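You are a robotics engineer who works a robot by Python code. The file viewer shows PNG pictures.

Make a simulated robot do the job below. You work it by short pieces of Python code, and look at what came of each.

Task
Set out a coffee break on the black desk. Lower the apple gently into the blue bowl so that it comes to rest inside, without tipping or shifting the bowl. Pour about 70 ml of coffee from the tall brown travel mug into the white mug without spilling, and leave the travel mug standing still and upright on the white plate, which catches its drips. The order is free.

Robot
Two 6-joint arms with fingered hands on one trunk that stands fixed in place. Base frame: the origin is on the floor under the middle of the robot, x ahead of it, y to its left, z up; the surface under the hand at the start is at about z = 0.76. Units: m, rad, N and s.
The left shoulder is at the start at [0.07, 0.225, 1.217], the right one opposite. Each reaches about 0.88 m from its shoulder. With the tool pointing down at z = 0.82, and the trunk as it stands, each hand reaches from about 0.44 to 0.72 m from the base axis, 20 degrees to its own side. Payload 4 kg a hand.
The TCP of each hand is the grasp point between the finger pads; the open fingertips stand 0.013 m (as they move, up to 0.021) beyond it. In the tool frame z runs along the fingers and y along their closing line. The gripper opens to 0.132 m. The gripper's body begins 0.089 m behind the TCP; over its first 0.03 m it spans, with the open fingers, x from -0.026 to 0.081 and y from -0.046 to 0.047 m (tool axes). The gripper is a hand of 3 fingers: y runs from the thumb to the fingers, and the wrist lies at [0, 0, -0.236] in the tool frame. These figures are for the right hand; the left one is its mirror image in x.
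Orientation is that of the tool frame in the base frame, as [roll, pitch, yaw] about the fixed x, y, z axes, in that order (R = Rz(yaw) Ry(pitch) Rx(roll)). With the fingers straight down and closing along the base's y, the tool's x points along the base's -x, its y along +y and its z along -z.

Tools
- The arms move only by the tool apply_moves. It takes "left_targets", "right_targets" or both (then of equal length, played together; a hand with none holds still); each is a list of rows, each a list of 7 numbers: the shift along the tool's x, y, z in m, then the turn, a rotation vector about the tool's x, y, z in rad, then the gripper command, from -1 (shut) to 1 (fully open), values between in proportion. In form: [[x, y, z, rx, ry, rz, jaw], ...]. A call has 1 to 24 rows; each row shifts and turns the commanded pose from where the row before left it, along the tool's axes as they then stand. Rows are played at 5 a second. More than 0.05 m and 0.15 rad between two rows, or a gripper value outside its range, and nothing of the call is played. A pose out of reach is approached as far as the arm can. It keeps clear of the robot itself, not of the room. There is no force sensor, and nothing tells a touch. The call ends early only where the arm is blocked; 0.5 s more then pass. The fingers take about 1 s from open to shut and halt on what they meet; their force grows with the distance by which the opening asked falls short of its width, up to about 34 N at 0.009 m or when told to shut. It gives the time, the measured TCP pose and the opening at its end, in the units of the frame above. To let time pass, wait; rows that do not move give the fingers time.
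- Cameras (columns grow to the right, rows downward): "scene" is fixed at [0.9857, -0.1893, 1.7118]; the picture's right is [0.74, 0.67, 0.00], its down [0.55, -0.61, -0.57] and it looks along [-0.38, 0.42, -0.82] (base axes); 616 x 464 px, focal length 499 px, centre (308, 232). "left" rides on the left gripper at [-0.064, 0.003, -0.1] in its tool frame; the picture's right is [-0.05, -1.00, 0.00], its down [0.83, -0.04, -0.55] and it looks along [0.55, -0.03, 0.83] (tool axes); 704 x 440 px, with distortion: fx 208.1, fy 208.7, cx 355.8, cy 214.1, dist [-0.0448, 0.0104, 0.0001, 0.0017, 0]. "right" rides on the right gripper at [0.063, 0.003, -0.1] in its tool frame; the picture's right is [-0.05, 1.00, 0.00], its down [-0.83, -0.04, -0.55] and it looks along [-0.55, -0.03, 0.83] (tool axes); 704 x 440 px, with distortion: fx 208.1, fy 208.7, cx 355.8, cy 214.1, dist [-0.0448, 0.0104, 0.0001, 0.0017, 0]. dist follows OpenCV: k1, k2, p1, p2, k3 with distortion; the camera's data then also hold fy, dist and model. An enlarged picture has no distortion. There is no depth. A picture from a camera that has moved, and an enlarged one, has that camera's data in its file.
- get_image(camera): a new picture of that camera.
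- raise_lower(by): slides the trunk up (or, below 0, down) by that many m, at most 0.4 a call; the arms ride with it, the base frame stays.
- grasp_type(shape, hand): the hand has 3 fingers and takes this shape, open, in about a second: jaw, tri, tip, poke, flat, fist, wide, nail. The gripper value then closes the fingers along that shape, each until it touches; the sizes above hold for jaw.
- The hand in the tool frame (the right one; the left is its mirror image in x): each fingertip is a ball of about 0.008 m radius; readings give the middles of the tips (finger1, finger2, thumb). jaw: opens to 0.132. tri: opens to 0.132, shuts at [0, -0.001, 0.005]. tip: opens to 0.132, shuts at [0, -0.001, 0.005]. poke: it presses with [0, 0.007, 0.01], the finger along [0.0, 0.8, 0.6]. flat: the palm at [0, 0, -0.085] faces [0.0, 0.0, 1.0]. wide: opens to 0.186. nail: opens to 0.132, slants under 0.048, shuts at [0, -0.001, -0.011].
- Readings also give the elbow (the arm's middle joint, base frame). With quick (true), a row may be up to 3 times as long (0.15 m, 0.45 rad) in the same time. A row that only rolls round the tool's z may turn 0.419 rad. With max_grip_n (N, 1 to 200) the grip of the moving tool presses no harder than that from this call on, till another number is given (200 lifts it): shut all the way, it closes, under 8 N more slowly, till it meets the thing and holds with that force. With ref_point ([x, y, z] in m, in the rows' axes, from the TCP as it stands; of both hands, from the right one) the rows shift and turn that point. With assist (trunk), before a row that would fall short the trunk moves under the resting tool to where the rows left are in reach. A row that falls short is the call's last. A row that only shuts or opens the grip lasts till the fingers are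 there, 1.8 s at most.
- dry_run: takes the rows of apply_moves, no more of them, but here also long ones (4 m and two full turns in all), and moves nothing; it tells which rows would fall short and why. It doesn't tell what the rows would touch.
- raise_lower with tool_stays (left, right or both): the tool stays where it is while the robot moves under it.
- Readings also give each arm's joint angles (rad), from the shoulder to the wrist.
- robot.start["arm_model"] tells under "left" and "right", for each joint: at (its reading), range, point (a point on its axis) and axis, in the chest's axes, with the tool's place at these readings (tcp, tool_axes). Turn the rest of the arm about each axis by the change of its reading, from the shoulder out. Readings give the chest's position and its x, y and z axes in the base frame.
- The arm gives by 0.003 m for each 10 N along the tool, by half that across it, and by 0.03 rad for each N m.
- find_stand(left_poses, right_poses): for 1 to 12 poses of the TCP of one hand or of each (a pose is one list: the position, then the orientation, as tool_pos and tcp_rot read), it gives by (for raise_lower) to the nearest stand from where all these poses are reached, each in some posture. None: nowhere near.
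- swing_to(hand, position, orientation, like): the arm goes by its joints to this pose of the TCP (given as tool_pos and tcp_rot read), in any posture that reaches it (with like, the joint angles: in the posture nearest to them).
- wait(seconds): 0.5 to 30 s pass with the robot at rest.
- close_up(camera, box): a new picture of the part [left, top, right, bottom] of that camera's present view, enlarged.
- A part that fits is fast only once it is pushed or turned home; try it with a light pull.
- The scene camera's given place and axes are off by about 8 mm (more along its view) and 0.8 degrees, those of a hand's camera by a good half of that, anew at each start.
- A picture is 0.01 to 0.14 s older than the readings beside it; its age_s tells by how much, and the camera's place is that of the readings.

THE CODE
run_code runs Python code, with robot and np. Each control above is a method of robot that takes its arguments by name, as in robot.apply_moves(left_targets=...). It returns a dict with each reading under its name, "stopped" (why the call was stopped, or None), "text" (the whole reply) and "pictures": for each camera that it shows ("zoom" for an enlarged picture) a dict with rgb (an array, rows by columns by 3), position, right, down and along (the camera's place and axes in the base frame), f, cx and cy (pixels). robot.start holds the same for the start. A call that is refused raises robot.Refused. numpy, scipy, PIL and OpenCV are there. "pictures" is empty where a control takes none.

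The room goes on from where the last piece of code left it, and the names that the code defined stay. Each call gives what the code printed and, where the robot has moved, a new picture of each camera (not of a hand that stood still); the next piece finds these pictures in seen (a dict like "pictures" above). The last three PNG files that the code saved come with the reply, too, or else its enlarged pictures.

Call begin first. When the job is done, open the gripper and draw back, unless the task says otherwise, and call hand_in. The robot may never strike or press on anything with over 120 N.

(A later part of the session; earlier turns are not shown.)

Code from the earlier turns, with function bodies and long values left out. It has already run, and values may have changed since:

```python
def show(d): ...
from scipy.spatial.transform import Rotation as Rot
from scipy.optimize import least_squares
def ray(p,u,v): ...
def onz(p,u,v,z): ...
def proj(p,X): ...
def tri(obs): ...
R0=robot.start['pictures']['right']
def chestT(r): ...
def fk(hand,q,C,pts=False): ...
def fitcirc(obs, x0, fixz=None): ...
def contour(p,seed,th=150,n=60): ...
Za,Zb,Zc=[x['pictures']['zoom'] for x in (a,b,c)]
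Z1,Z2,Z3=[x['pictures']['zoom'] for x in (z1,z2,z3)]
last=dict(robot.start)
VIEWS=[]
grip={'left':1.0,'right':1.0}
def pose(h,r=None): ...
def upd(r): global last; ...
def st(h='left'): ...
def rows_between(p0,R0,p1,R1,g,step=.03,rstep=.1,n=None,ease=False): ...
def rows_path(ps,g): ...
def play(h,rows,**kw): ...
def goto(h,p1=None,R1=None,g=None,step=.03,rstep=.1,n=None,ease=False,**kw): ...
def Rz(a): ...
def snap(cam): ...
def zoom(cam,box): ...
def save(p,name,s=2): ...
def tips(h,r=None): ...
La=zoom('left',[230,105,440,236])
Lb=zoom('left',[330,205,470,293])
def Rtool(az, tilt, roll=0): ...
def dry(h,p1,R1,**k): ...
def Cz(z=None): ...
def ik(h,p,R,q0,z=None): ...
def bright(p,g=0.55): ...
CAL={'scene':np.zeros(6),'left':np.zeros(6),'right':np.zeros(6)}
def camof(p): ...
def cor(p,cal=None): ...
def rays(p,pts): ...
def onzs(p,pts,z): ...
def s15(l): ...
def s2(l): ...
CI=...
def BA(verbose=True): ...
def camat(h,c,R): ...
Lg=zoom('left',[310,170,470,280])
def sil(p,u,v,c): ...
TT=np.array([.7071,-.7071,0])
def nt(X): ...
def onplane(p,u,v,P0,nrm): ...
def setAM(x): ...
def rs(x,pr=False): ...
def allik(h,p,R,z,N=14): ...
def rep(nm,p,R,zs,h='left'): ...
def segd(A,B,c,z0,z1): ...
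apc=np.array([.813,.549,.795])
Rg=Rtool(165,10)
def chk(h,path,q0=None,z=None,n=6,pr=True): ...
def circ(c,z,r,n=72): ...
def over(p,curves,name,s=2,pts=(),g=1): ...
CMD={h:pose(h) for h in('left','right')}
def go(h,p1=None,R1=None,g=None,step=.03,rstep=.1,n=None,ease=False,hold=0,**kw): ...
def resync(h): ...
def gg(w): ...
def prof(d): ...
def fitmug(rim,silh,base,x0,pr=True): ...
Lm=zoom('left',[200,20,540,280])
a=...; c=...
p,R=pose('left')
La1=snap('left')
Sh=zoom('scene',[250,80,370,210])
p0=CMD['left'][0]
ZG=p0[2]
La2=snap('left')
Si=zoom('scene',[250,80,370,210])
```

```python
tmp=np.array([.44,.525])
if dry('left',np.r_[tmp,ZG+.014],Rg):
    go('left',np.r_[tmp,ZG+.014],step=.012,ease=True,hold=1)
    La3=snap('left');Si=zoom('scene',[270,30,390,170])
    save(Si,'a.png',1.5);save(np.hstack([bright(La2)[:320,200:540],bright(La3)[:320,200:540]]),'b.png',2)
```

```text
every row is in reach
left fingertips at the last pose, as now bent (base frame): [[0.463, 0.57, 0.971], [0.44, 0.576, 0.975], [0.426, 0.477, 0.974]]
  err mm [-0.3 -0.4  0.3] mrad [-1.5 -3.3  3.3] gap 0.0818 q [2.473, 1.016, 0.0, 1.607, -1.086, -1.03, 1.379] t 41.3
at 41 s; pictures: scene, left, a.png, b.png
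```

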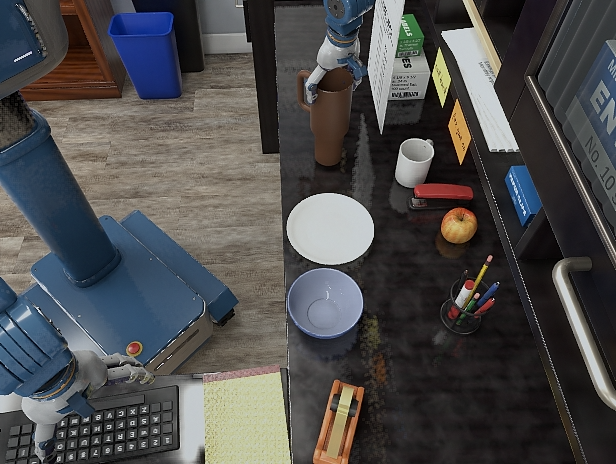

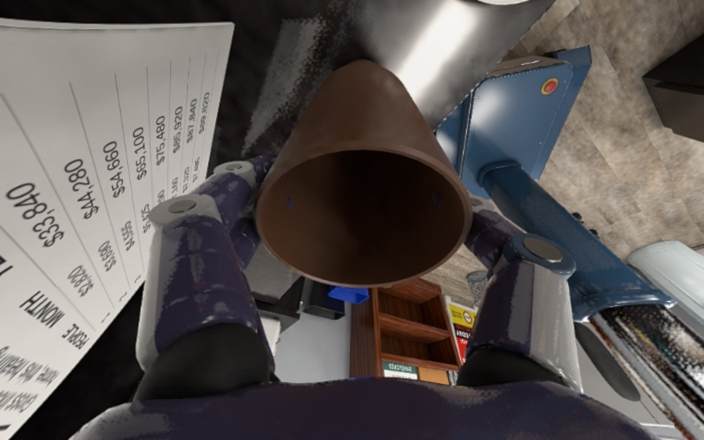

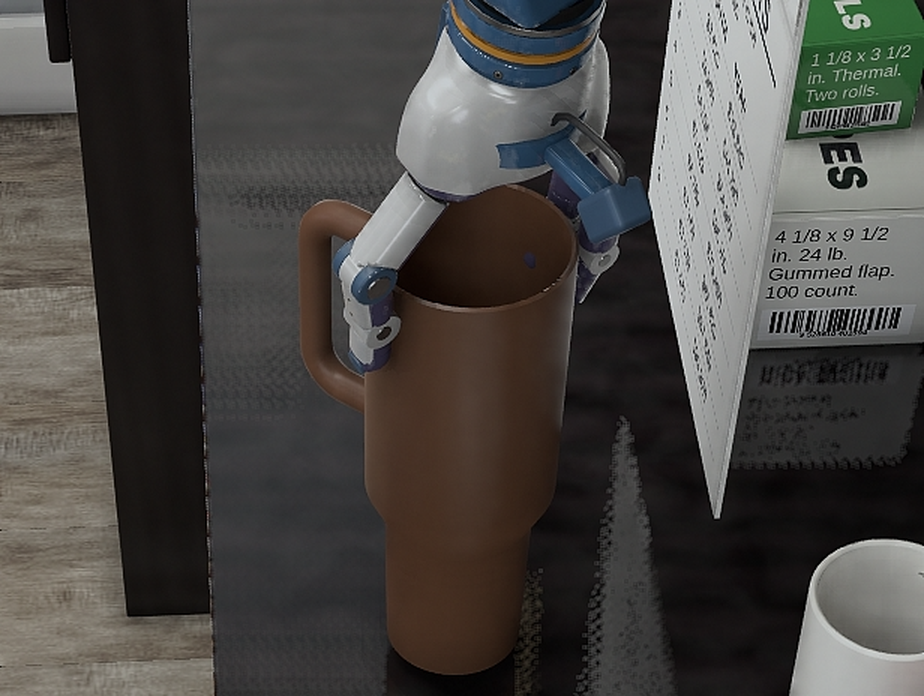

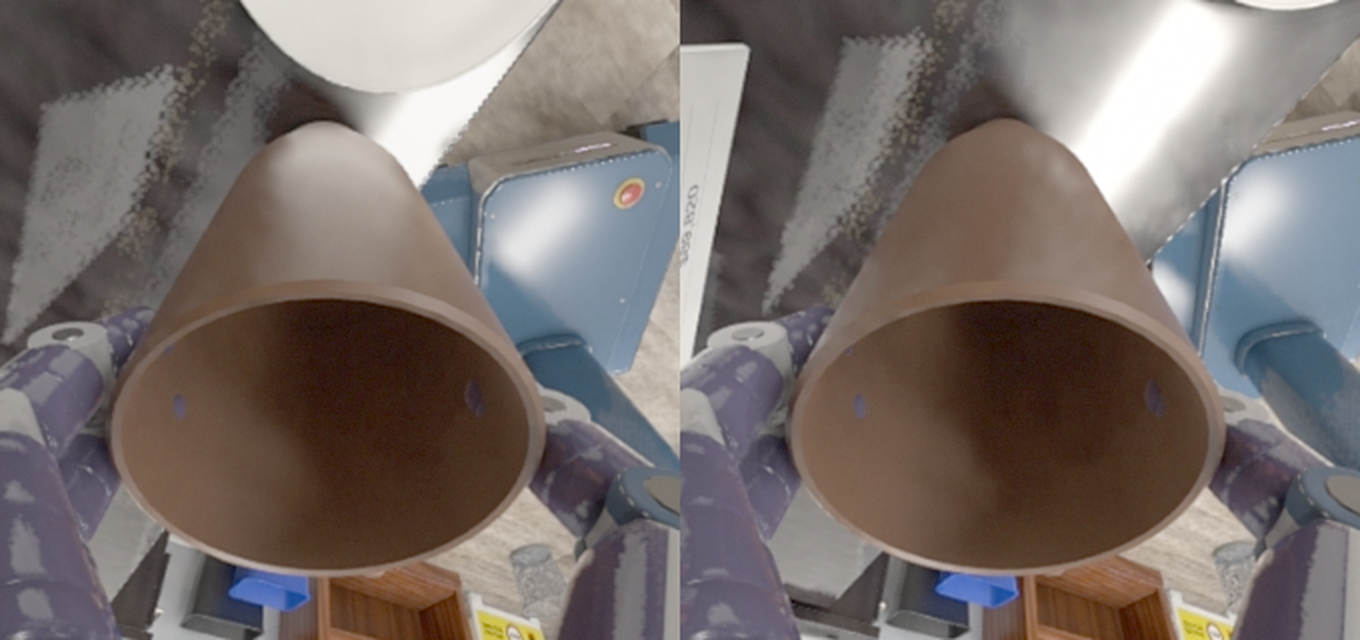

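```python
go('left',np.r_[tmp+[.002,0],ZG-.0005],n=6,ease=True,hold=1)
go('left',g=gg(.092),hold=1)
go('left',g=gg(.125),hold=1)
Sh=zoom('scene',[270,30,390,170]);save(Sh,'a.png',1.2)
go('left',np.r_[tmp+[.006,-.002],1.03],step=.015)
```

```text
err mm [-0.3  0.8  0.4] mrad [-2.4 -3.   3.5] gap 0.0818 q [2.419, 0.993, 0.0, 1.592, -1.056, -0.984, 1.365] t 42.8
  err mm [-1.   1.4  0.6] mrad [-2.4 -3.   3.5] gap 0.0936 q [2.416, 0.993, 0.0, 1.59, -1.054, -0.983, 1.363] t 44.1
  err mm [-1.1  1.4  0.6] mrad [-2.4 -3.   3.5] gap 0.1254 q [2.416, 0.993, 0.0, 1.59, -1.054, -0.983, 1.363] t 45.3
  err mm [-1.5  0.7  0.9] mrad [-1.5 -3.3  3.3] gap 0.1254 q [2.613, 1.021, 0.0, 1.614, -1.084, -1.169, 1.375] t 47.3
at 47 s; pictures: scene, left, a.png
```

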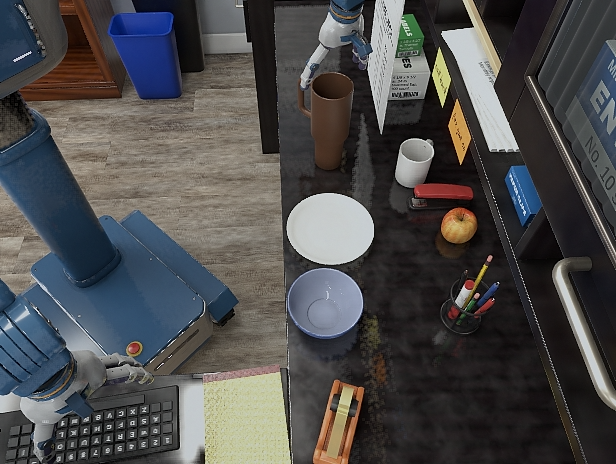

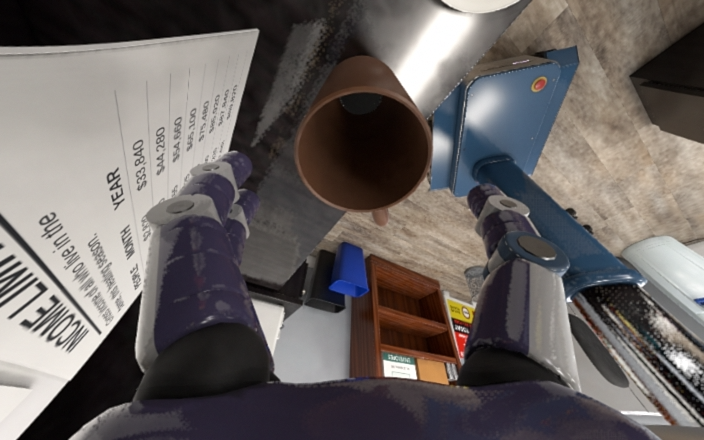

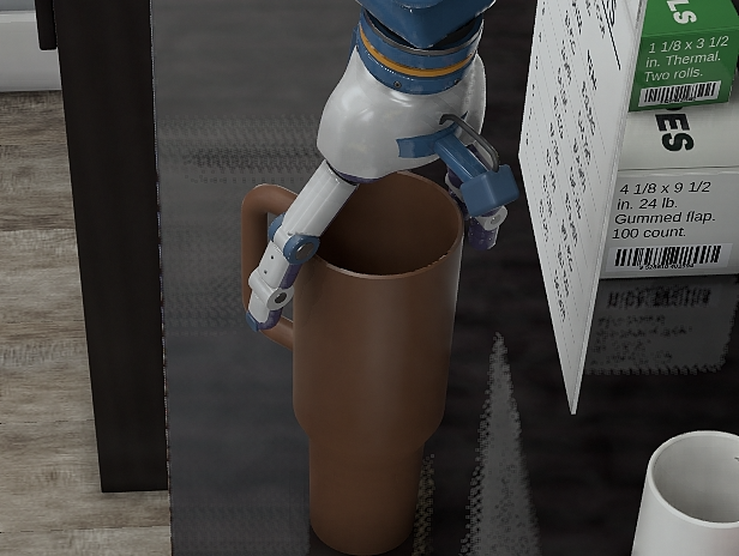

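```python
Ln=zoom('left',[246,70,486,220])
go('left',[.47,.44,1.06],step=.025)
go('left',[.56,.30,1.05],Rtool(30,20),rstep=.12,g=1)
resync('right')
zc=last['chest position'][2]
for w in ([.42,-.04,.45],[.36,-.04,.53],[.40,-.02,.50]):
  for az,tl in ((70,85),(60,80)):
    R=Rtool(az,tl,0);p=np.array(w)+[0,0,zc]+.236*R[:,2]
    sols=allik('right',p,R,zc)
    cam=p+R@[.063,0,-.1]-[0,0,zc-1.05];d=np.array([.634,.618,.855])-cam
    print(w,az,tl,p,'elev %.1f'%np.degrees(np.arctan2(-d[2],np.hypot(*d[:2]))),'dist %.2f'%np.linalg.norm(d),[np.round(q,2) for q in sols])
```

```text
err mm [-1.   0.2  3. ] mrad [-1.9 -1.1  3.5] gap 0.1254 q [2.595, 0.742, 0.0, 1.726, -0.843, -1.066, 1.459] t 49.2
  err mm [ 1.4 -0.1  3. ] mrad [-1.8  0.2  5.9] gap 0.1318 q [2.532, 0.161, 0.0, 1.99, -0.963, -0.325, -0.264] t 53.7
[0.42, -0.04, 0.45] 70 85 [0.5004 0.1809 1.725 ] elev 51.6 dist 0.89 []
[0.42, -0.04, 0.45] 60 80 [0.5362 0.1613 1.7046] elev 51.1 dist 0.88 []
[0.36, -0.04, 0.53] 70 85 [0.4404 0.1809 1.805 ] elev 53.6 dist 0.96 []
[0.36, -0.04, 0.53] 60 80 [0.4762 0.1613 1.7846] elev 53.3 dist 0.95 []
[0.4, -0.02, 0.5] 70 85 [0.4804 0.2009 1.775 ] elev 54.2 dist 0.92 []
[0.4, -0.02, 0.5] 60 80 [0.5162 0.1813 1.7546] elev 53.8 dist 0.91 []
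at 54 s; pictures: scene, left, 093_zoom.png
```

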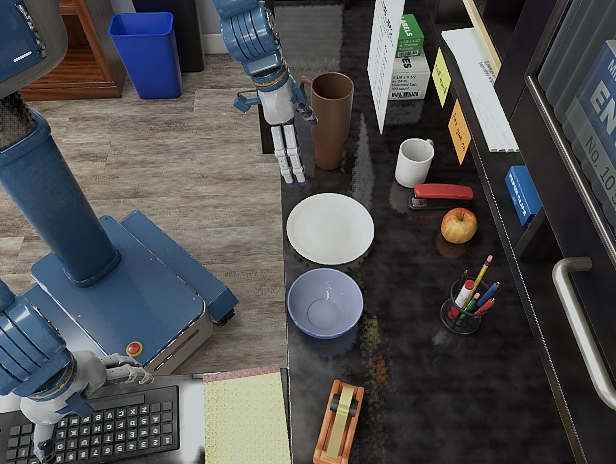

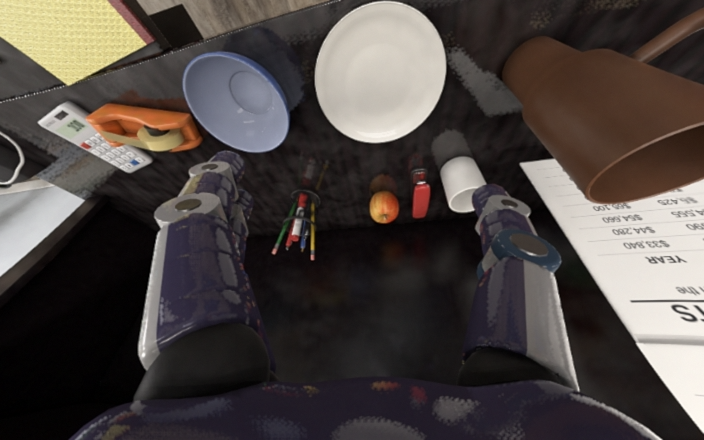

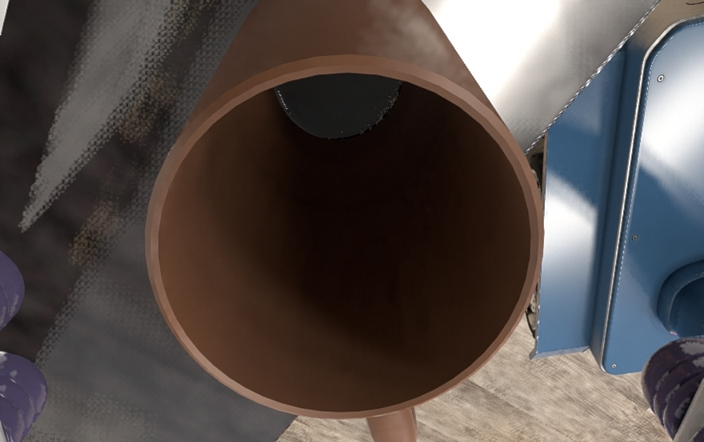

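```python
L8=snap('left');Lo=zoom('left',[484,0,704,220]);Lp=zoom('left',[170,0,460,180])
for q1,q2,q4 in ((2.9,-.3,.9),(2.9,-.3,.6),(2.8,-.3,.7),(2.9,-.2,.8)):
    for az,tl in ((65,85),):
        R=Rtool(az,tl,0)
        for x0 in ([1.5,1,0],[-1.5,1,0],[1.5,-1,0],[-1.5,-1,0]):
            s=least_squares(lambda x:Rot.from_matrix(fk('right',[q1,q2,0,q4,*x],Cz())[:3,:3]@R.T).as_rotvec(),x0)
            T,P=fk('right',[q1,q2,0,q4,*s.x],Cz(),True);p=T[:3,3]
            cam=p+R@[.063,0,-.1]-[0,0,zc-1.05];d=np.array([.634,.618,.855])-cam
            print(q1,q2,q4,np.round(s.x,2),p,P[5],'elev %.1f'%np.degrees(np.arctan2(-d[2],np.hypot(*d[:2]))),'dist %.2f'%np.linalg.norm(d))
save(bright(Lo,.7),'a.png',1.5);save(Lp,'b.png',1.5)
```

```text
2.9 -0.3 0.9 [ 1.52 -1.03  0.53] [0.5679 0.1535 1.7264] [ 0.4684 -0.0599  1.747 ] elev 51.2 dist 0.89
2.9 -0.3 0.9 [-1.62  1.03 -2.61] [0.5679 0.1536 1.7264] [ 0.4684 -0.0598  1.747 ] elev 51.2 dist 0.89
2.9 -0.3 0.9 [ 1.52 -1.03  0.53] [0.5679 0.1535 1.7264] [ 0.4684 -0.0599  1.747 ] elev 51.2 dist 0.89
2.9 -0.3 0.9 [-4.77 -1.03  0.53] [0.5679 0.1535 1.7264] [ 0.4684 -0.0599  1.747 ] elev 51.2 dist 0.89
2.9 -0.3 0.6 [ 1.35 -1.08  0.87] [0.504  0.1721 1.804 ] [ 0.4044 -0.0413  1.8246] elev 54.3 dist 0.95
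2.9 -0.3 0.6 [-1.79  1.08 -2.27] [0.504  0.1722 1.804 ] [ 0.4044 -0.0412  1.8246] elev 54.3 dist 0.95
2.9 -0.3 0.6 [ 1.35 -1.08  0.87] [0.504  0.1721 1.804 ] [ 0.4044 -0.0413  1.8246] elev 54.3 dist 0.95
2.9 -0.3 0.6 [-4.94 -1.08  0.87] [0.504  0.1721 1.804 ] [ 0.4044 -0.0413  1.8246] elev 54.3 dist 0.95
2.8 -0.3 0.7 [ 1.43 -1.02  0.66] [0.5765 0.1667 1.7419] [ 0.477  -0.0467  1.7625] elev 52.6 dist 0.90
2.8 -0.3 0.7 [-1.71  1.02 -2.49] [0.5765 0.1668 1.7419] [ 0.477  -0.0466  1.7625] elev 52.6 dist 0.90
2.8 -0.3 0.7 [ 1.43 -1.02  0.66] [0.5765 0.1667 1.7419] [ 0.477  -0.0467  1.7625] elev 52.6 dist 0.90
2.8 -0.3 0.7 [-4.85 -1.02  0.66] [0.5765 0.1667 1.7419] [ 0.477  -0.0467  1.7625] elev 52.6 dist 0.90
2.9 -0.2 0.8 [ 1.39 -1.11  0.64] [0.5527 0.1042 1.7682] [ 0.4532 -0.1092  1.7888] elev 50.4 dist 0.96
2.9 -0.2 0.8 [-1.75  1.11 -2.51] [0.5527 0.1042 1.7682] [ 0.4532 -0.1092  1.7888] elev 50.4 dist 0.96
2.9 -0.2 0.8 [ 1.39 -1.11  0.64] [0.5527 0.1042 1.7682] [ 0.4532 -0.1092  1.7888] elev 50.4 dist 0.96
2.9 -0.2 0.8 [-4.89 -1.11  0.64] [0.5527 0.1042 1.7682] [ 0.4532 -0.1092  1.7888] elev 50.4 dist 0.96
at 54 s; pictures: a.png, b.png
```

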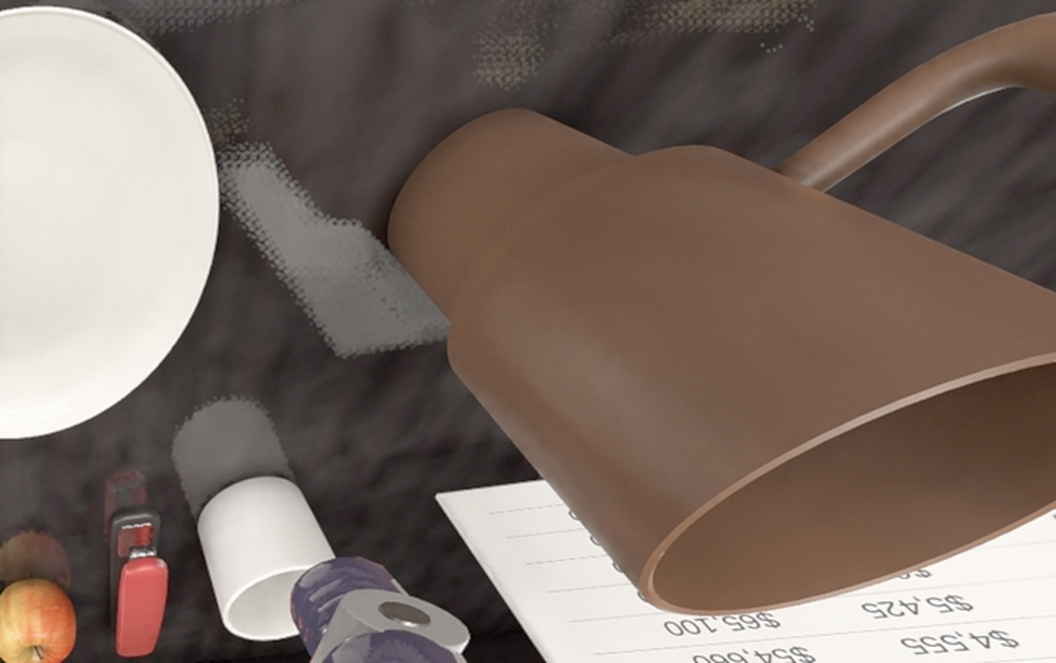

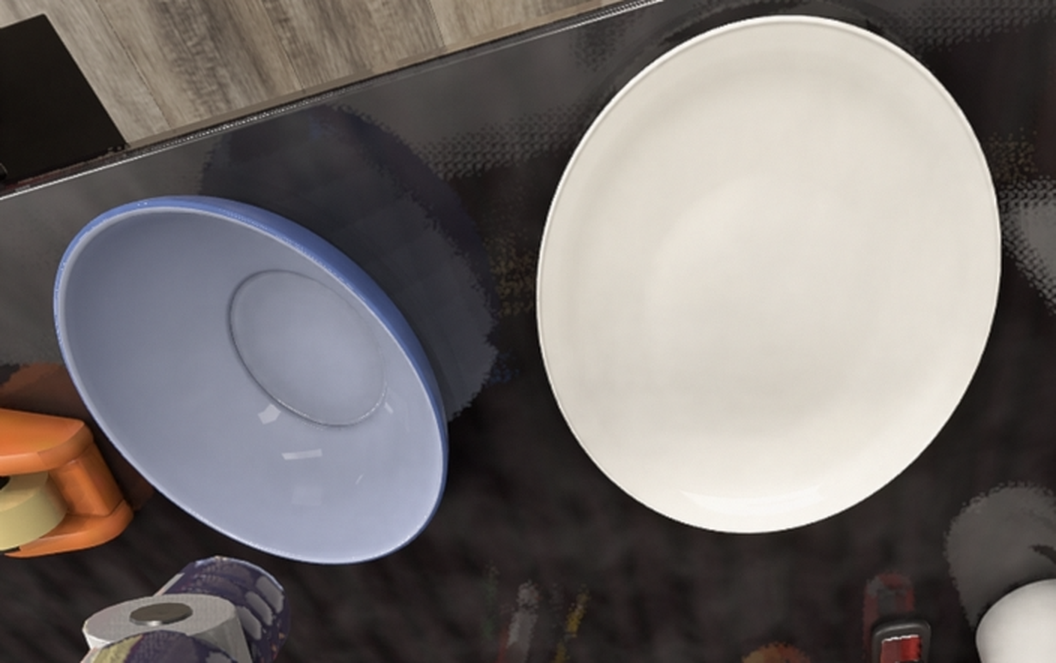

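```python
CI['plate'][0].append((Lp,contour(Lp,(510,180),170)))
CI['bowlfloor']=([(Zc,[(219,367),(232,337),(265,324),(298,337),(311,366),(298,396),(265,407),(232,396)]),(La,s15([(217,215),(240,172),(283,157),(340,180),(372,245),(355,290),(312,309),(250,285)])),(Lp,s15([(228,325),(245,281),(283,270),(345,300),(386,370),(375,412),(335,426),(265,395)])),(Z2,[(442,5),(455,40),(497,62),(540,40),(560,0)])],[.72,.185,.77,.03])
P,Cc=BA(False);print(Cc,CAL)
print('tm',fitcirc([(cor(Ln),[(146,240),(175,135),(260,72),(345,55),(450,80),(520,150),(543,240),(500,345),(420,402),(335,418),(240,395),(170,325)])],[.44,.52,1,.047],fixz=.9954))
R1=[v for c,v in VIEWS if c=='right']
Rr=snap('right');Rr['cam']='right';R0['cam']='right'
print('monitor corner',tri([(R0,345,262),(Rr,346,229)]))
qa=np.array(last['right_joint angles']);qm=np.array([2.75,0,0,1.6,0,-.7,-1.0]);qb=np.array([2.85,-.28,0,.75,1.42,-1.06,.68])
qs=[qa+(qm-qa)*t for t in np.linspace(0,1,9)]+[qm+(qb-qm)*t for t in np.linspace(0,1,25)[1:]]
for q in qs[::2]: print(fk('right',q,Cz())[:3,3])
```

```text
{'plate': array([0.5929, 0.3533, 0.7812, 0.0992]), 'bowl': array([0.7193, 0.1849, 0.8298, 0.0744]), 'mug': array([0.6342, 0.6177, 0.855 , 0.0403]), 'tm': array([0.4309, 0.4323, 0.9952, 0.0475]), 'cof': array([0.4301, 0.4322, 0.7932, 0.0328]), 'bowlfloor': array([0.7194, 0.1842, 0.7723, 0.0341])} {'scene': array([ 0.001 ,  0.0127,  0.0083,  0.0087, -0.0069,  0.009 ]), 'left': array([-0.0037,  0.0049, -0.0066, -0.005 ,  0.0076,  0.0028]), 'right': array([-0.,  0., -0.,  0., -0.,  0.])}
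tm (array([0.4456, 0.5251, 1.0047, 0.0468]), np.float64(0.00033108655744592733))
monitor corner (array([ 0.8244, -0.2498,  0.8213]), [np.float64(0.0011617922489927646), np.float64(0.0011617922489928231)])
[ 0.6583 -0.2248  1.0181]
[ 0.6673 -0.2248  1.0814]
[ 0.6682 -0.2248  1.1433]
[ 0.6614 -0.2248  1.2025]
[ 0.6476 -0.2248  1.258 ]
[ 0.6636 -0.2011  1.2911]
[ 0.6772 -0.1749  1.3265]
[ 0.688  -0.1463  1.3642]
[ 0.6952 -0.1157  1.404 ]
[ 0.6983 -0.0834  1.4458]
[ 0.6966 -0.0497  1.4891]
[ 0.6896 -0.0151  1.5335]
[0.6767 0.0199 1.5783]
[0.6577 0.0548 1.6228]
[0.6324 0.0889 1.6664]
[0.6008 0.1217 1.7082]
[0.563  0.1524 1.7475]
at 54 s; pictures: none, as the robot has not moved
```

```python
def jointpath(h,qlist,step=.03,rstep=.12):
    Ts=[fk(h,qlist[0],Cz())]
    for qa,qb in zip(qlist[:-1],qlist[1:]):
        qa=np.array(qa,float);qb=np.array(qb,float);n=1
        while True:
            T=[fk(h,qa+(qb-qa)*t,Cz()) for t in np.linspace(0,1,n+1)]
            if all(np.linalg.norm(A[:3,3]-B[:3,3])<step and Rot.from_matrix(A[:3,:3].T@B[:3,:3]).magnitude()<rstep for A,B in zip(T[:-1],T[1:])): break
            n+=1
        Ts+=T[1:]
    return rows_path([(T[:3,3],T[:3,:3]) for T in Ts],grip[h])
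qm=np.array([2.75,-.12,0,1.7,0,-.7,-1.2])
rows=jointpath('right',[qa,qm]);print(len(rows),robot.dry_run(right_targets=rows)['text'])
play('right',rows);st('right')
rows=jointpath('right',[last['right_joint angles'],qb],.04,.14);print(len(rows));t=robot.dry_run(right_targets=rows[:24])['text'];print(t)
if 'every row' in t: play('right',rows);st('right')
resync('right')
RA=Rtool(40,52);pre=np.array([.68,.41,.92])
q=chk('left',[CMD['left'],(pre,RA)],n=4)
for z in (1.2,1.1,1.04): q,e=ik('left',pre,RA,q,z);print(z,e,np.round(q,2))
chk('left',[(pre,RA),(apc-.07*RA[:,2],RA),(apc,RA)],q0=q,z=1.04,n=3)
```

```text
8 every row is in reach
right fingertips at the last pose, as now bent (base frame): [[0.627, -0.135, 1.211], [0.649, -0.142, 1.219], [0.593, -0.281, 1.214]]
right t 56.3 pos [ 0.6154 -0.2085  1.219 ] x [-0.8943  0.2851 -0.3448] y [0.2989 0.9542 0.0137] z [ 0.3329 -0.0908 -0.9386] gap 0.1319 q [2.758, -0.122, 0.0, 1.703, -0.002, -0.7, -1.196] elb [0.2211, -0.1852, 1.5818] chest [0.0237, -0.0002, 1.2958] stopped None
22
right hand would fall short: row 22 (row 22: the arm is stretched; short by 0.037 m and 0.105 rad; no clear posture reaches the last pose from here; with assist the robot looks for a place from which the rows are in reach)
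right fingertips at the last pose, as now bent (base frame): [[0.644, 0.126, 1.757], [0.642, 0.124, 1.733], [0.508, 0.186, 1.751]]
0.0000 [ 2.4   0.16  0.    1.92 -1.54 -0.32  0.32] [0.31 0.28 1.51]
0.0000 [ 2.25  0.17  0.    1.84 -2.03 -0.41  0.82] [0.34 0.28 1.47]
0.0000 [ 2.09  0.17  0.    1.71 -2.26 -0.54  1.07] [0.36 0.28 1.42]
0.0000 [ 1.9   0.17  0.    1.53 -2.35 -0.65  1.2 ] [0.38 0.28 1.37]
1.2 4.3178019791077666e-13 [ 2.17  0.2   0.    1.69 -2.23 -0.62  1.02]
1.1 4.965078556300191e-12 [ 2.41  0.22  0.    1.77 -2.   -0.58  0.72]
1.04 1.249737704023798e-08 [ 2.54  0.22  0.    1.77 -1.79 -0.57  0.49]
0.0000 [ 2.41  0.29  0.    1.61 -1.83 -0.54  0.44] [0.3  0.32 1.25]
0.0000 [ 2.27  0.33  0.    1.42 -1.8  -0.48  0.36] [0.33 0.33 1.21]
0.0000 [ 2.11  0.35  0.    1.19 -1.66 -0.41  0.2 ] [0.35 0.34 1.17]
0.0000 [ 2.02  0.35  0.    1.06 -1.55 -0.38  0.09] [0.36 0.33 1.14]
0.0000 [ 1.92  0.35  0.    0.91 -1.38 -0.36 -0.07] [0.37 0.33 1.11]
0.0000 [ 1.79  0.34  0.    0.72 -1.13 -0.36 -0.3 ] [0.37 0.33 1.07]
at 56 s; pictures: scene, right
```

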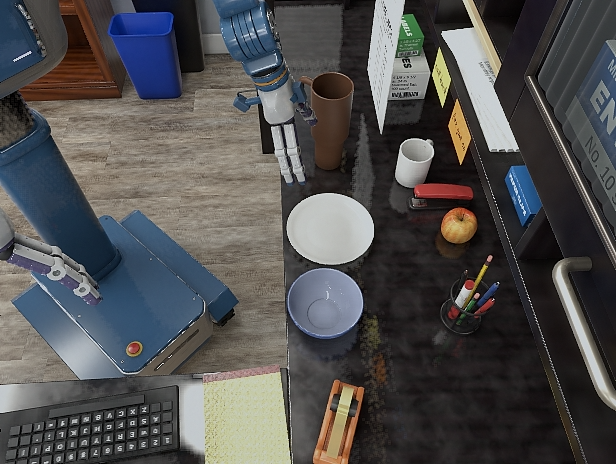

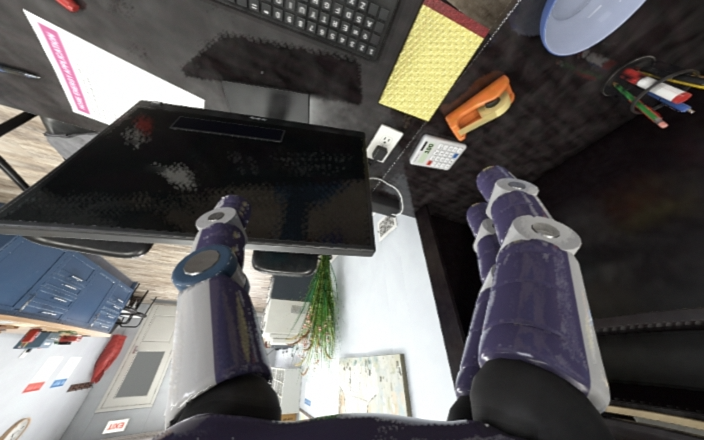

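```python
play('right',rows[:20]);st('right');resync('right')
if dry('left',pre,RA): go('left',pre,RA,g=gg(.10),step=.025,rstep=.08);st()
```

```text
right t 61.5 pos [0.6093 0.1237 1.6987] x [0.0069 0.2568 0.9664] y [ 0.8705 -0.4771  0.1206] z [ 0.4921  0.8405 -0.2268] gap 0.1319 q [2.773, -0.255, 0.0, 0.648, 1.199, -1.072, 0.648] elb [0.2083, -0.144, 1.5772] chest [0.0238, -0.0001, 1.2958] stopped None
every row is in reach
left fingertips at the last pose, as now bent (base frame): [[0.725, 0.352, 0.908], [0.736, 0.361, 0.927], [0.634, 0.47, 0.918]]
  err mm [0.1 1.  3. ] mrad [-1.8 -6.   8.1] gap 0.0977 q [1.888, 0.176, 0.0, 1.538, -2.381, -0.679, 1.244] t 63.8
left t 63.8 pos [0.6801 0.411  0.923 ] x [0.4636 0.4009 0.7901] y [ 0.6489 -0.7608  0.0053] z [ 0.6032  0.5103 -0.6129] gap 0.0977 q [1.888, 0.176, 0.0, 1.538, -2.381, -0.679, 1.244] elb [0.3801, 0.2822, 1.3638] chest [0.0239, 0.0003, 1.2958] stopped None
at 64 s; pictures: scene, right, left
```

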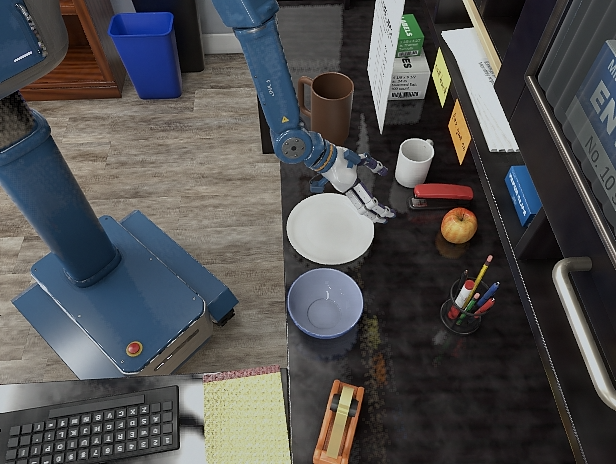

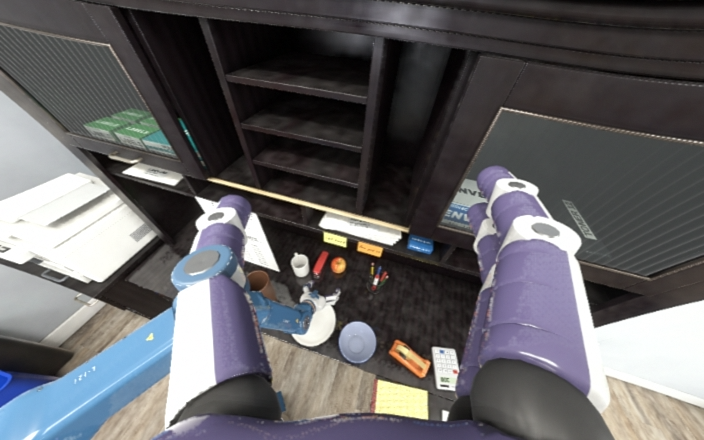

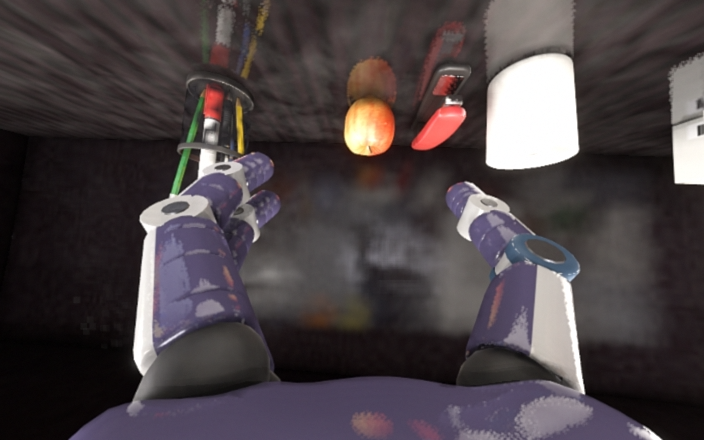

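```python
r=upd(robot.raise_lower(by=-0.255,tool_stays='left'));st();st('right');resync('right')
print(pose('left')[0]-CMD['left'][0])
Lq=zoom('left',[320,40,500,180]);save(Lq,'a.png',1.5)
```

```text
left t 68.2 pos [0.6807 0.4091 0.9239] x [0.464  0.4005 0.7901] y [ 0.6482 -0.7615  0.0053] z [ 0.6038  0.5097 -0.6129] gap 0.0977 q [2.536, 0.22, 0.0, 1.759, -1.813, -0.576, 0.515] elb [0.274, 0.2955, 1.2843] chest [0.0202, 0.0014, 1.0417] stopped None
right t 68.2 pos [0.6104 0.1236 1.4437] x [0.0061 0.2558 0.9667] y [ 0.8695 -0.4788  0.1213] z [ 0.4939  0.8398 -0.2254] gap 0.1319 q [2.759, -0.255, 0.0, 0.63, 1.194, -1.072, 0.649] elb [0.2127, -0.1436, 1.3213] chest [0.0202, 0.0014, 1.0417] stopped None
[ 0.0007 -0.0009  0.0039]
at 68 s; pictures: scene, right, a.png
```

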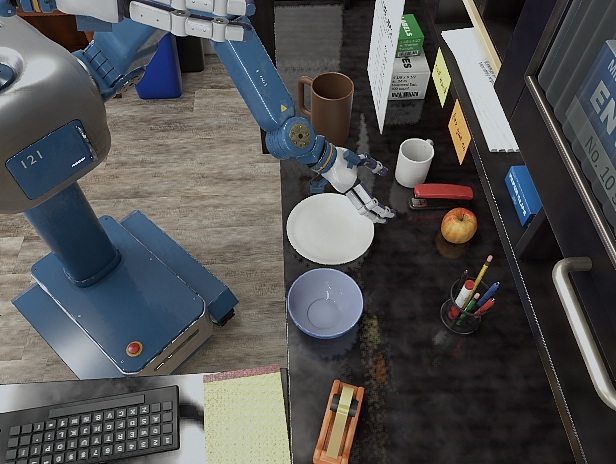

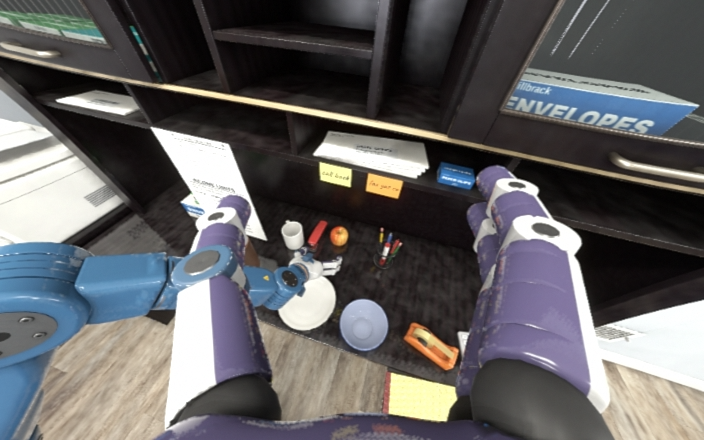

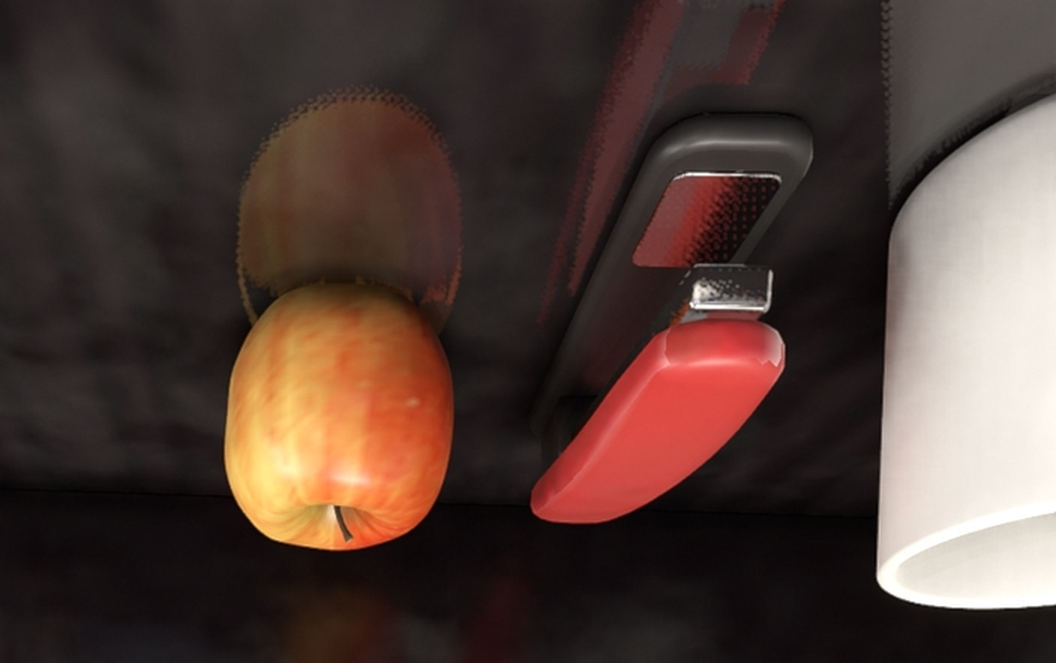

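```python
SIL=[(Lq,s15([(225,440),(235,365),(262,312),(300,286),(345,281),(400,293),(440,340),(454,410),(444,480),(405,528),(340,550),(275,538),(238,502)])),
(Lb,s15([(139,430),(152,370),(185,328),(235,316),(285,330),(315,375),(326,425),(315,475),(280,515),(230,528),(180,514),(150,480)])),
(Lg,s15([(144,505),(155,455),(185,413),(230,399),(278,414),(308,455),(317,495),(305,545),(270,583),(225,596),(180,583),(153,548)])),
(Zb,[(312,390),(322,355),(345,330),(375,324),(410,337),(428,360),(432,380),(424,408),(400,433),(370,442),(335,433),(317,413)])]
def rs(x):
    o=[]
    for p,pts in SIL:
        q=cor(p);S=np.array([1/x[3],1/x[3],1/x[4]]);d=rays(q,pts)*S;d/=np.linalg.norm(d,axis=1)[:,None]
        o+=list((np.linalg.norm(np.cross((x[:3]-q['position'])*S,d),axis=1)-1)*x[3])
    return o
s=least_squares(rs,[.813,.549,.793,.038,.033]);print(s.x,nt(s.x[:3]),np.std(s.fun));apf=s.x
for uv in [(650,150),(590,280),(535,400),(812,140)]: print('st base',nt(onz(cor(Lq),*s15([uv])[0],.764)))
print('st top',nt(tri([(cor(Lq),*s15([(665,350)])[0]),(cor(Lg),*s15([(321,335)])[0]),(cor(Lb),*s15([(452,315)])[0])])[0]))
```

```text
[0.8127 0.545  0.7906 0.0383 0.0447] n 0.960 t 0.189 z 0.791 0.0008995020555970383
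st base n 0.874 t 0.118 z 0.764
st base n 0.923 t 0.118 z 0.764
st base n 0.992 t 0.118 z 0.764
st base n 0.870 t 0.082 z 0.764
st top n 0.878 t 0.113 z 0.811
at 68 s; pictures: none, as the robot has not moved
```

```python
RA=Rtool(46,55);apc=np.array([.8130,.5452,.799]);ag=apc-.004*RA[:,2]
q=chk('left',[CMD['left'],(ag-.06*RA[:,2],RA),(ag,RA)],n=3)
CMD['left']=(CMD['left'][0]+[0,0,.003],CMD['left'][1])
if dry('left',ag,RA):
    go('left',ag-.065*RA[:,2],RA,g=gg(.094),step=.02,hold=1);print(last['left_fingertips'])
    Lr=snap('left');over(Lr,[circ(apc,.799,.0385)],'a.png',2,[ag+RA@t for t in np.array(last['left_fingertips'])])
    Sj=zoom('scene',[380,150,500,260]);save(Sj,'b.png',1.5)
```

```text
0.0000 [ 2.38  0.25  0.    1.58 -1.8  -0.56  0.48] [0.31 0.31 1.25]
0.0000 [ 2.22  0.27  0.    1.38 -1.76 -0.54  0.42] [0.33 0.31 1.2 ]
0.0000 [ 2.04  0.28  0.    1.11 -1.64 -0.51  0.3 ] [0.36 0.31 1.15]
0.0000 [ 1.96  0.29  0.    1.   -1.56 -0.49  0.22] [0.37 0.32 1.13]
0.0000 [ 1.88  0.29  0.    0.87 -1.45 -0.47  0.11] [0.37 0.32 1.1 ]
0.0000 [ 1.77  0.29  0.    0.7  -1.29 -0.47 -0.05] [0.38 0.32 1.07]
every row is in reach
left fingertips at the last pose, as now bent (base frame): [[0.851, 0.502, 0.788], [0.859, 0.512, 0.808], [0.771, 0.587, 0.799]]
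  err mm [-0.5 -1.4 -0.3] mrad [-7.3  0.9  7.9] gap 0.092 q [2.058, 0.293, 0.0, 1.14, -1.66, -0.52, 0.33] t 70.4
[[-0.0121, 0.0554, 0.0058], [0.0122, 0.0548, 0.0062], [-0.0003, -0.0561, 0.0038]]
at 70 s; pictures: scene, left, a.png, b.png
```

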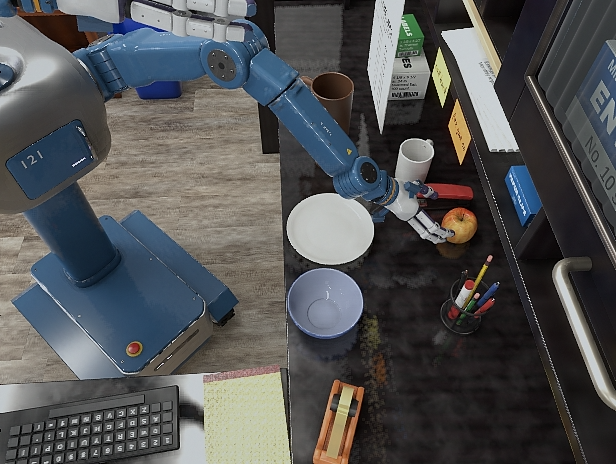

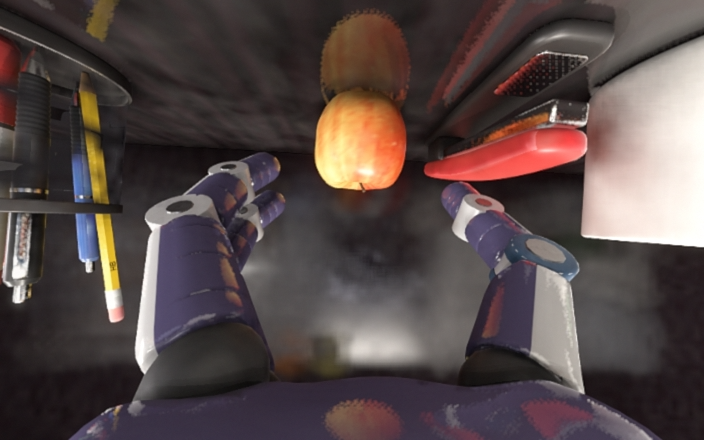

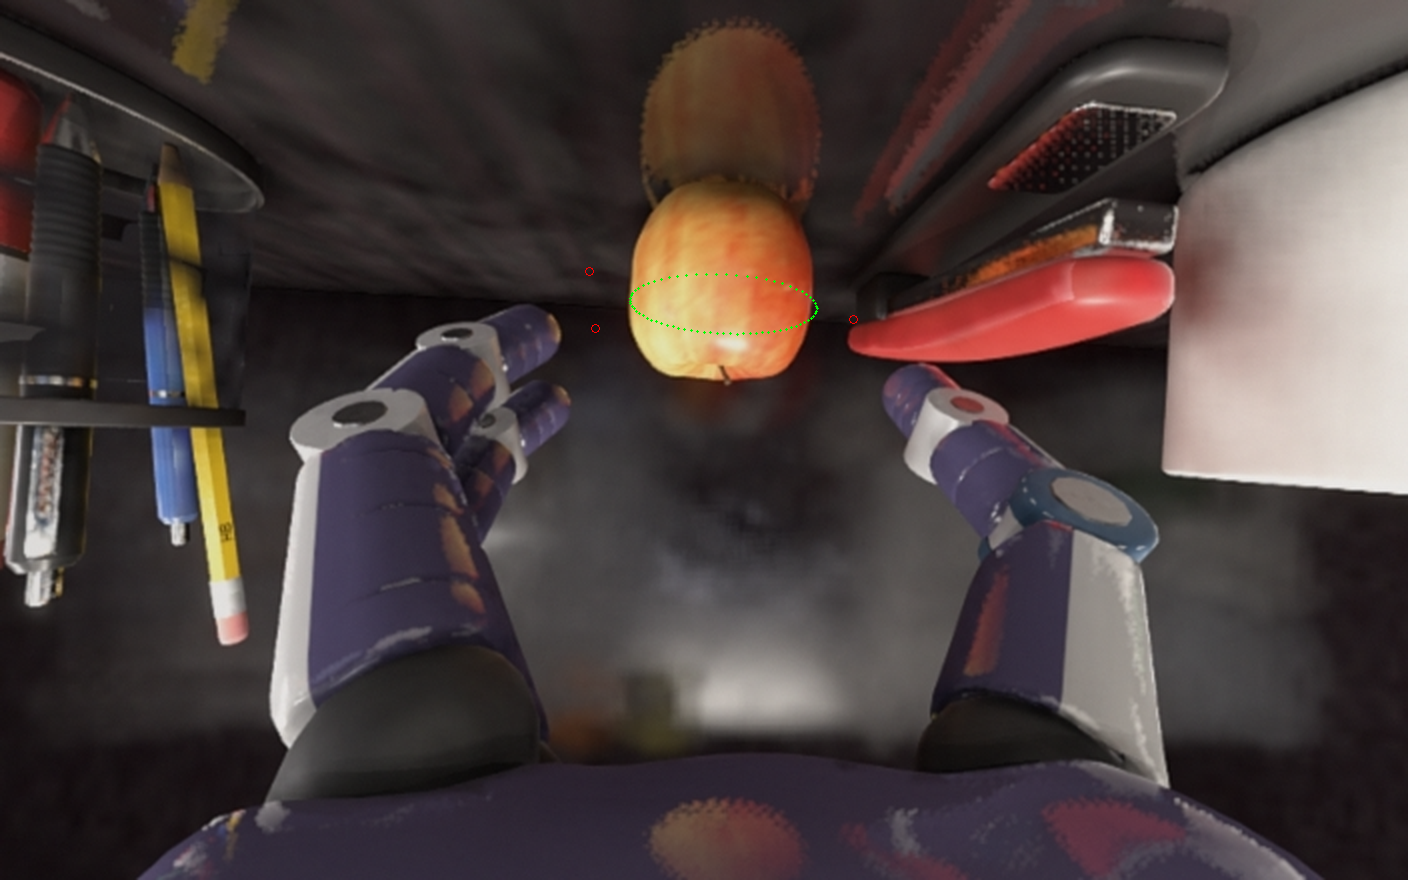

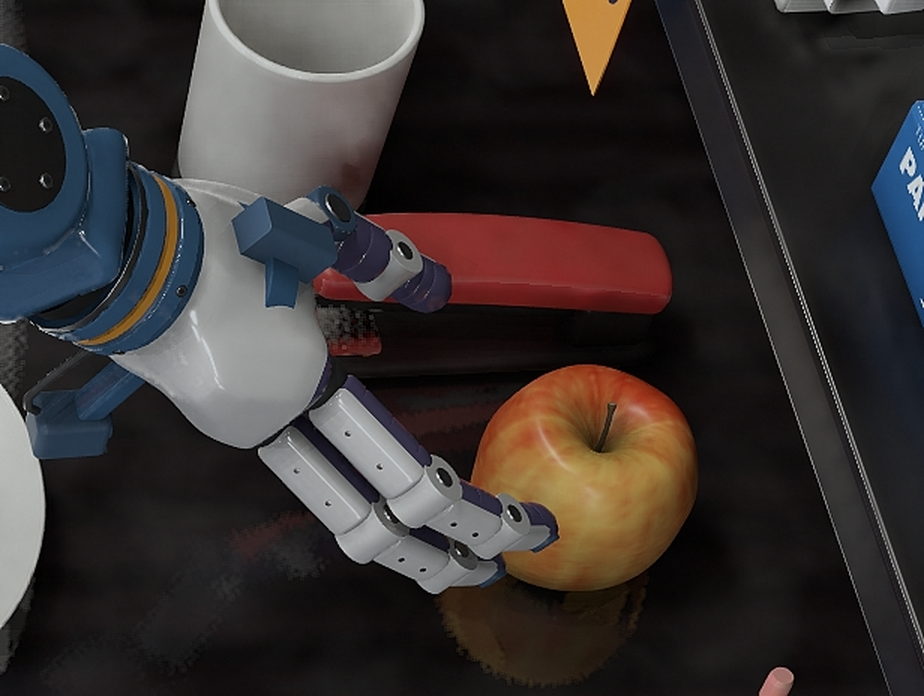

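```python
p,R=pose('left')
for nm,(a_,b_) in {'knuckle top':((338,207),(1090,500)),'j2':((404,250),(966,404))}.items():
    pass
# the scene sees the +x face, the hand camera the -x face of each joint disc
def tool_on_x(pic,u,v,x):
    o,d=ray(cor(pic),u,v);o=R.T@(o-p);d=R.T@d;return o+d*(x-o[0])/d[0]
for x in (-.010,-.014):
  print(x,'knuckle',tool_on_x(Lr,545,250,x),tool_on_x(Lr,579,270,x),'j2',tool_on_x(Lr,483,202,x),'f knuckle',tool_on_x(Lr,180,206,x-.012))
for x in (.010,.014):
  print(x,'knuckle',tool_on_x(Sj,338/1.5,207/1.5,x),'j2',tool_on_x(Sj,404/1.5,250/1.5,x),'f knuckle',tool_on_x(Sj,444/1.5,479/1.5,x+.012))
for uv in [(1000,360),(940,360),(880,356),(1100,345)]:
    print('stapler top',nt(onplane(Lr,uv[0]/2,uv[1]/2,TT*.108,TT)))
```

```text
-0.01 knuckle [-0.01   -0.0595 -0.0522] [-0.01   -0.064  -0.0608] j2 [-0.01   -0.0537 -0.0209] f knuckle [-0.022   0.055  -0.0545]
-0.014 knuckle [-0.014  -0.0535 -0.0567] [-0.014  -0.0576 -0.0645] j2 [-0.014  -0.0482 -0.0282] f knuckle [-0.026   0.0492 -0.0603]
0.01 knuckle [ 0.01   -0.0648 -0.0477] j2 [ 0.01   -0.0585 -0.0164] f knuckle [ 0.022   0.06   -0.0504]
0.014 knuckle [ 0.014  -0.0593 -0.0537] j2 [ 0.014  -0.053  -0.0226] f knuckle [ 0.026   0.0647 -0.0565]
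stapler top n 0.906 t 0.108 z 0.825
stapler top n 0.936 t 0.108 z 0.819
stapler top n 0.986 t 0.108 z 0.808
stapler top n 0.875 t 0.108 z 0.827
at 70 s; pictures: none, as the robot has not moved
```

```python
RA=Rtool(48,55);apc=np.array([.8130,.5452,.799])+.001*TT;ag=apc-.004*RA[:,2]
if dry('left',ag,RA):
    go('left',ag-.03*RA[:,2],RA,step=.012)
    go('left',ag,RA,step=.008,hold=1);st()
    Lr=snap('left');over(Lr,[circ(apc,.799,.0385)],'a.png',2,tips('left'))
    Sj=zoom('scene',[390,160,500,260]);save(Sj,'b.png',1.5)
    Rj=zoom('right',[280,200,390,270]);Rj['cam']='right';save(Rj,'c.png',1.5)
```

```text
left hand would fall short: row 3 (row 3: the arm is stretched; short by 0.003 m and 0.0 rad; another posture of the arm reaches the last pose; with assist the robot looks for a place from which the rows are in reach)
left fingertips at the last pose, as now bent (base frame): [[0.853, 0.506, 0.79], [0.862, 0.516, 0.81], [0.774, 0.584, 0.801]]
at 70 s; pictures: scene
```

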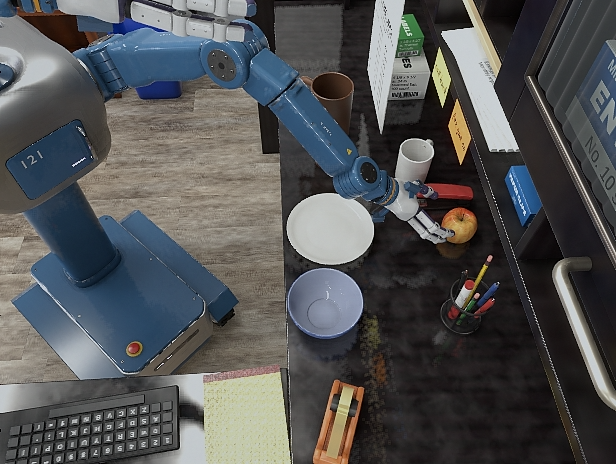

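```python
upd(robot.raise_lower(by=-0.06,tool_stays='left'));resync('right');print(pose('left')[0]-CMD['left'][0])
RA=Rtool(47,55);ag=apc-.004*RA[:,2]
if dry('left',ag,RA):
    go('left',ag-.03*RA[:,2],RA,step=.012)
    go('left',ag,RA,step=.008,hold=1);st()
    Lr=snap('left');over(Lr,[circ(apc,.799,.0385)],'a.png',2,tips('left'))
    Sj=zoom('scene',[390,160,500,260]);save(Sj,'b.png',1.5)
    Rj=zoom('right',[280,200,390,270]);Rj['cam']='right';save(Rj,'c.png',1.5)
```

```text
[ 0.0009 -0.0002  0.0015]
every row is in reach
left fingertips at the last pose, as now bent (base frame): [[0.85, 0.503, 0.788], [0.859, 0.513, 0.808], [0.772, 0.582, 0.798]]
  err mm [ 1.  -2.  -0.2] mrad [-7.7  0.4  4.7] gap 0.092 q [2.03, 0.297, 0.0, 0.942, -1.363, -0.532, -0.002] t 73.1
  err mm [ 0.4 -1.2 -1.4] mrad [-10.7   1.5  10. ] gap 0.092 q [1.897, 0.305, 0.0, 0.733, -1.182, -0.527, -0.183] t 75.0
left t 75.0 pos [0.8119 0.5409 0.7999] x [0.3881 0.4322 0.814 ] y [ 0.7382 -0.6746  0.0062] z [ 0.5518  0.5985 -0.5808] gap 0.092 q [1.897, 0.305, 0.0, 0.733, -1.182, -0.527, -0.183] elb [0.3714, 0.3214, 1.0545] chest [0.0194, 0.0003, 0.9823] stopped None
at 75 s; pictures: scene, right, left, a.png, b.png, c.png
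```

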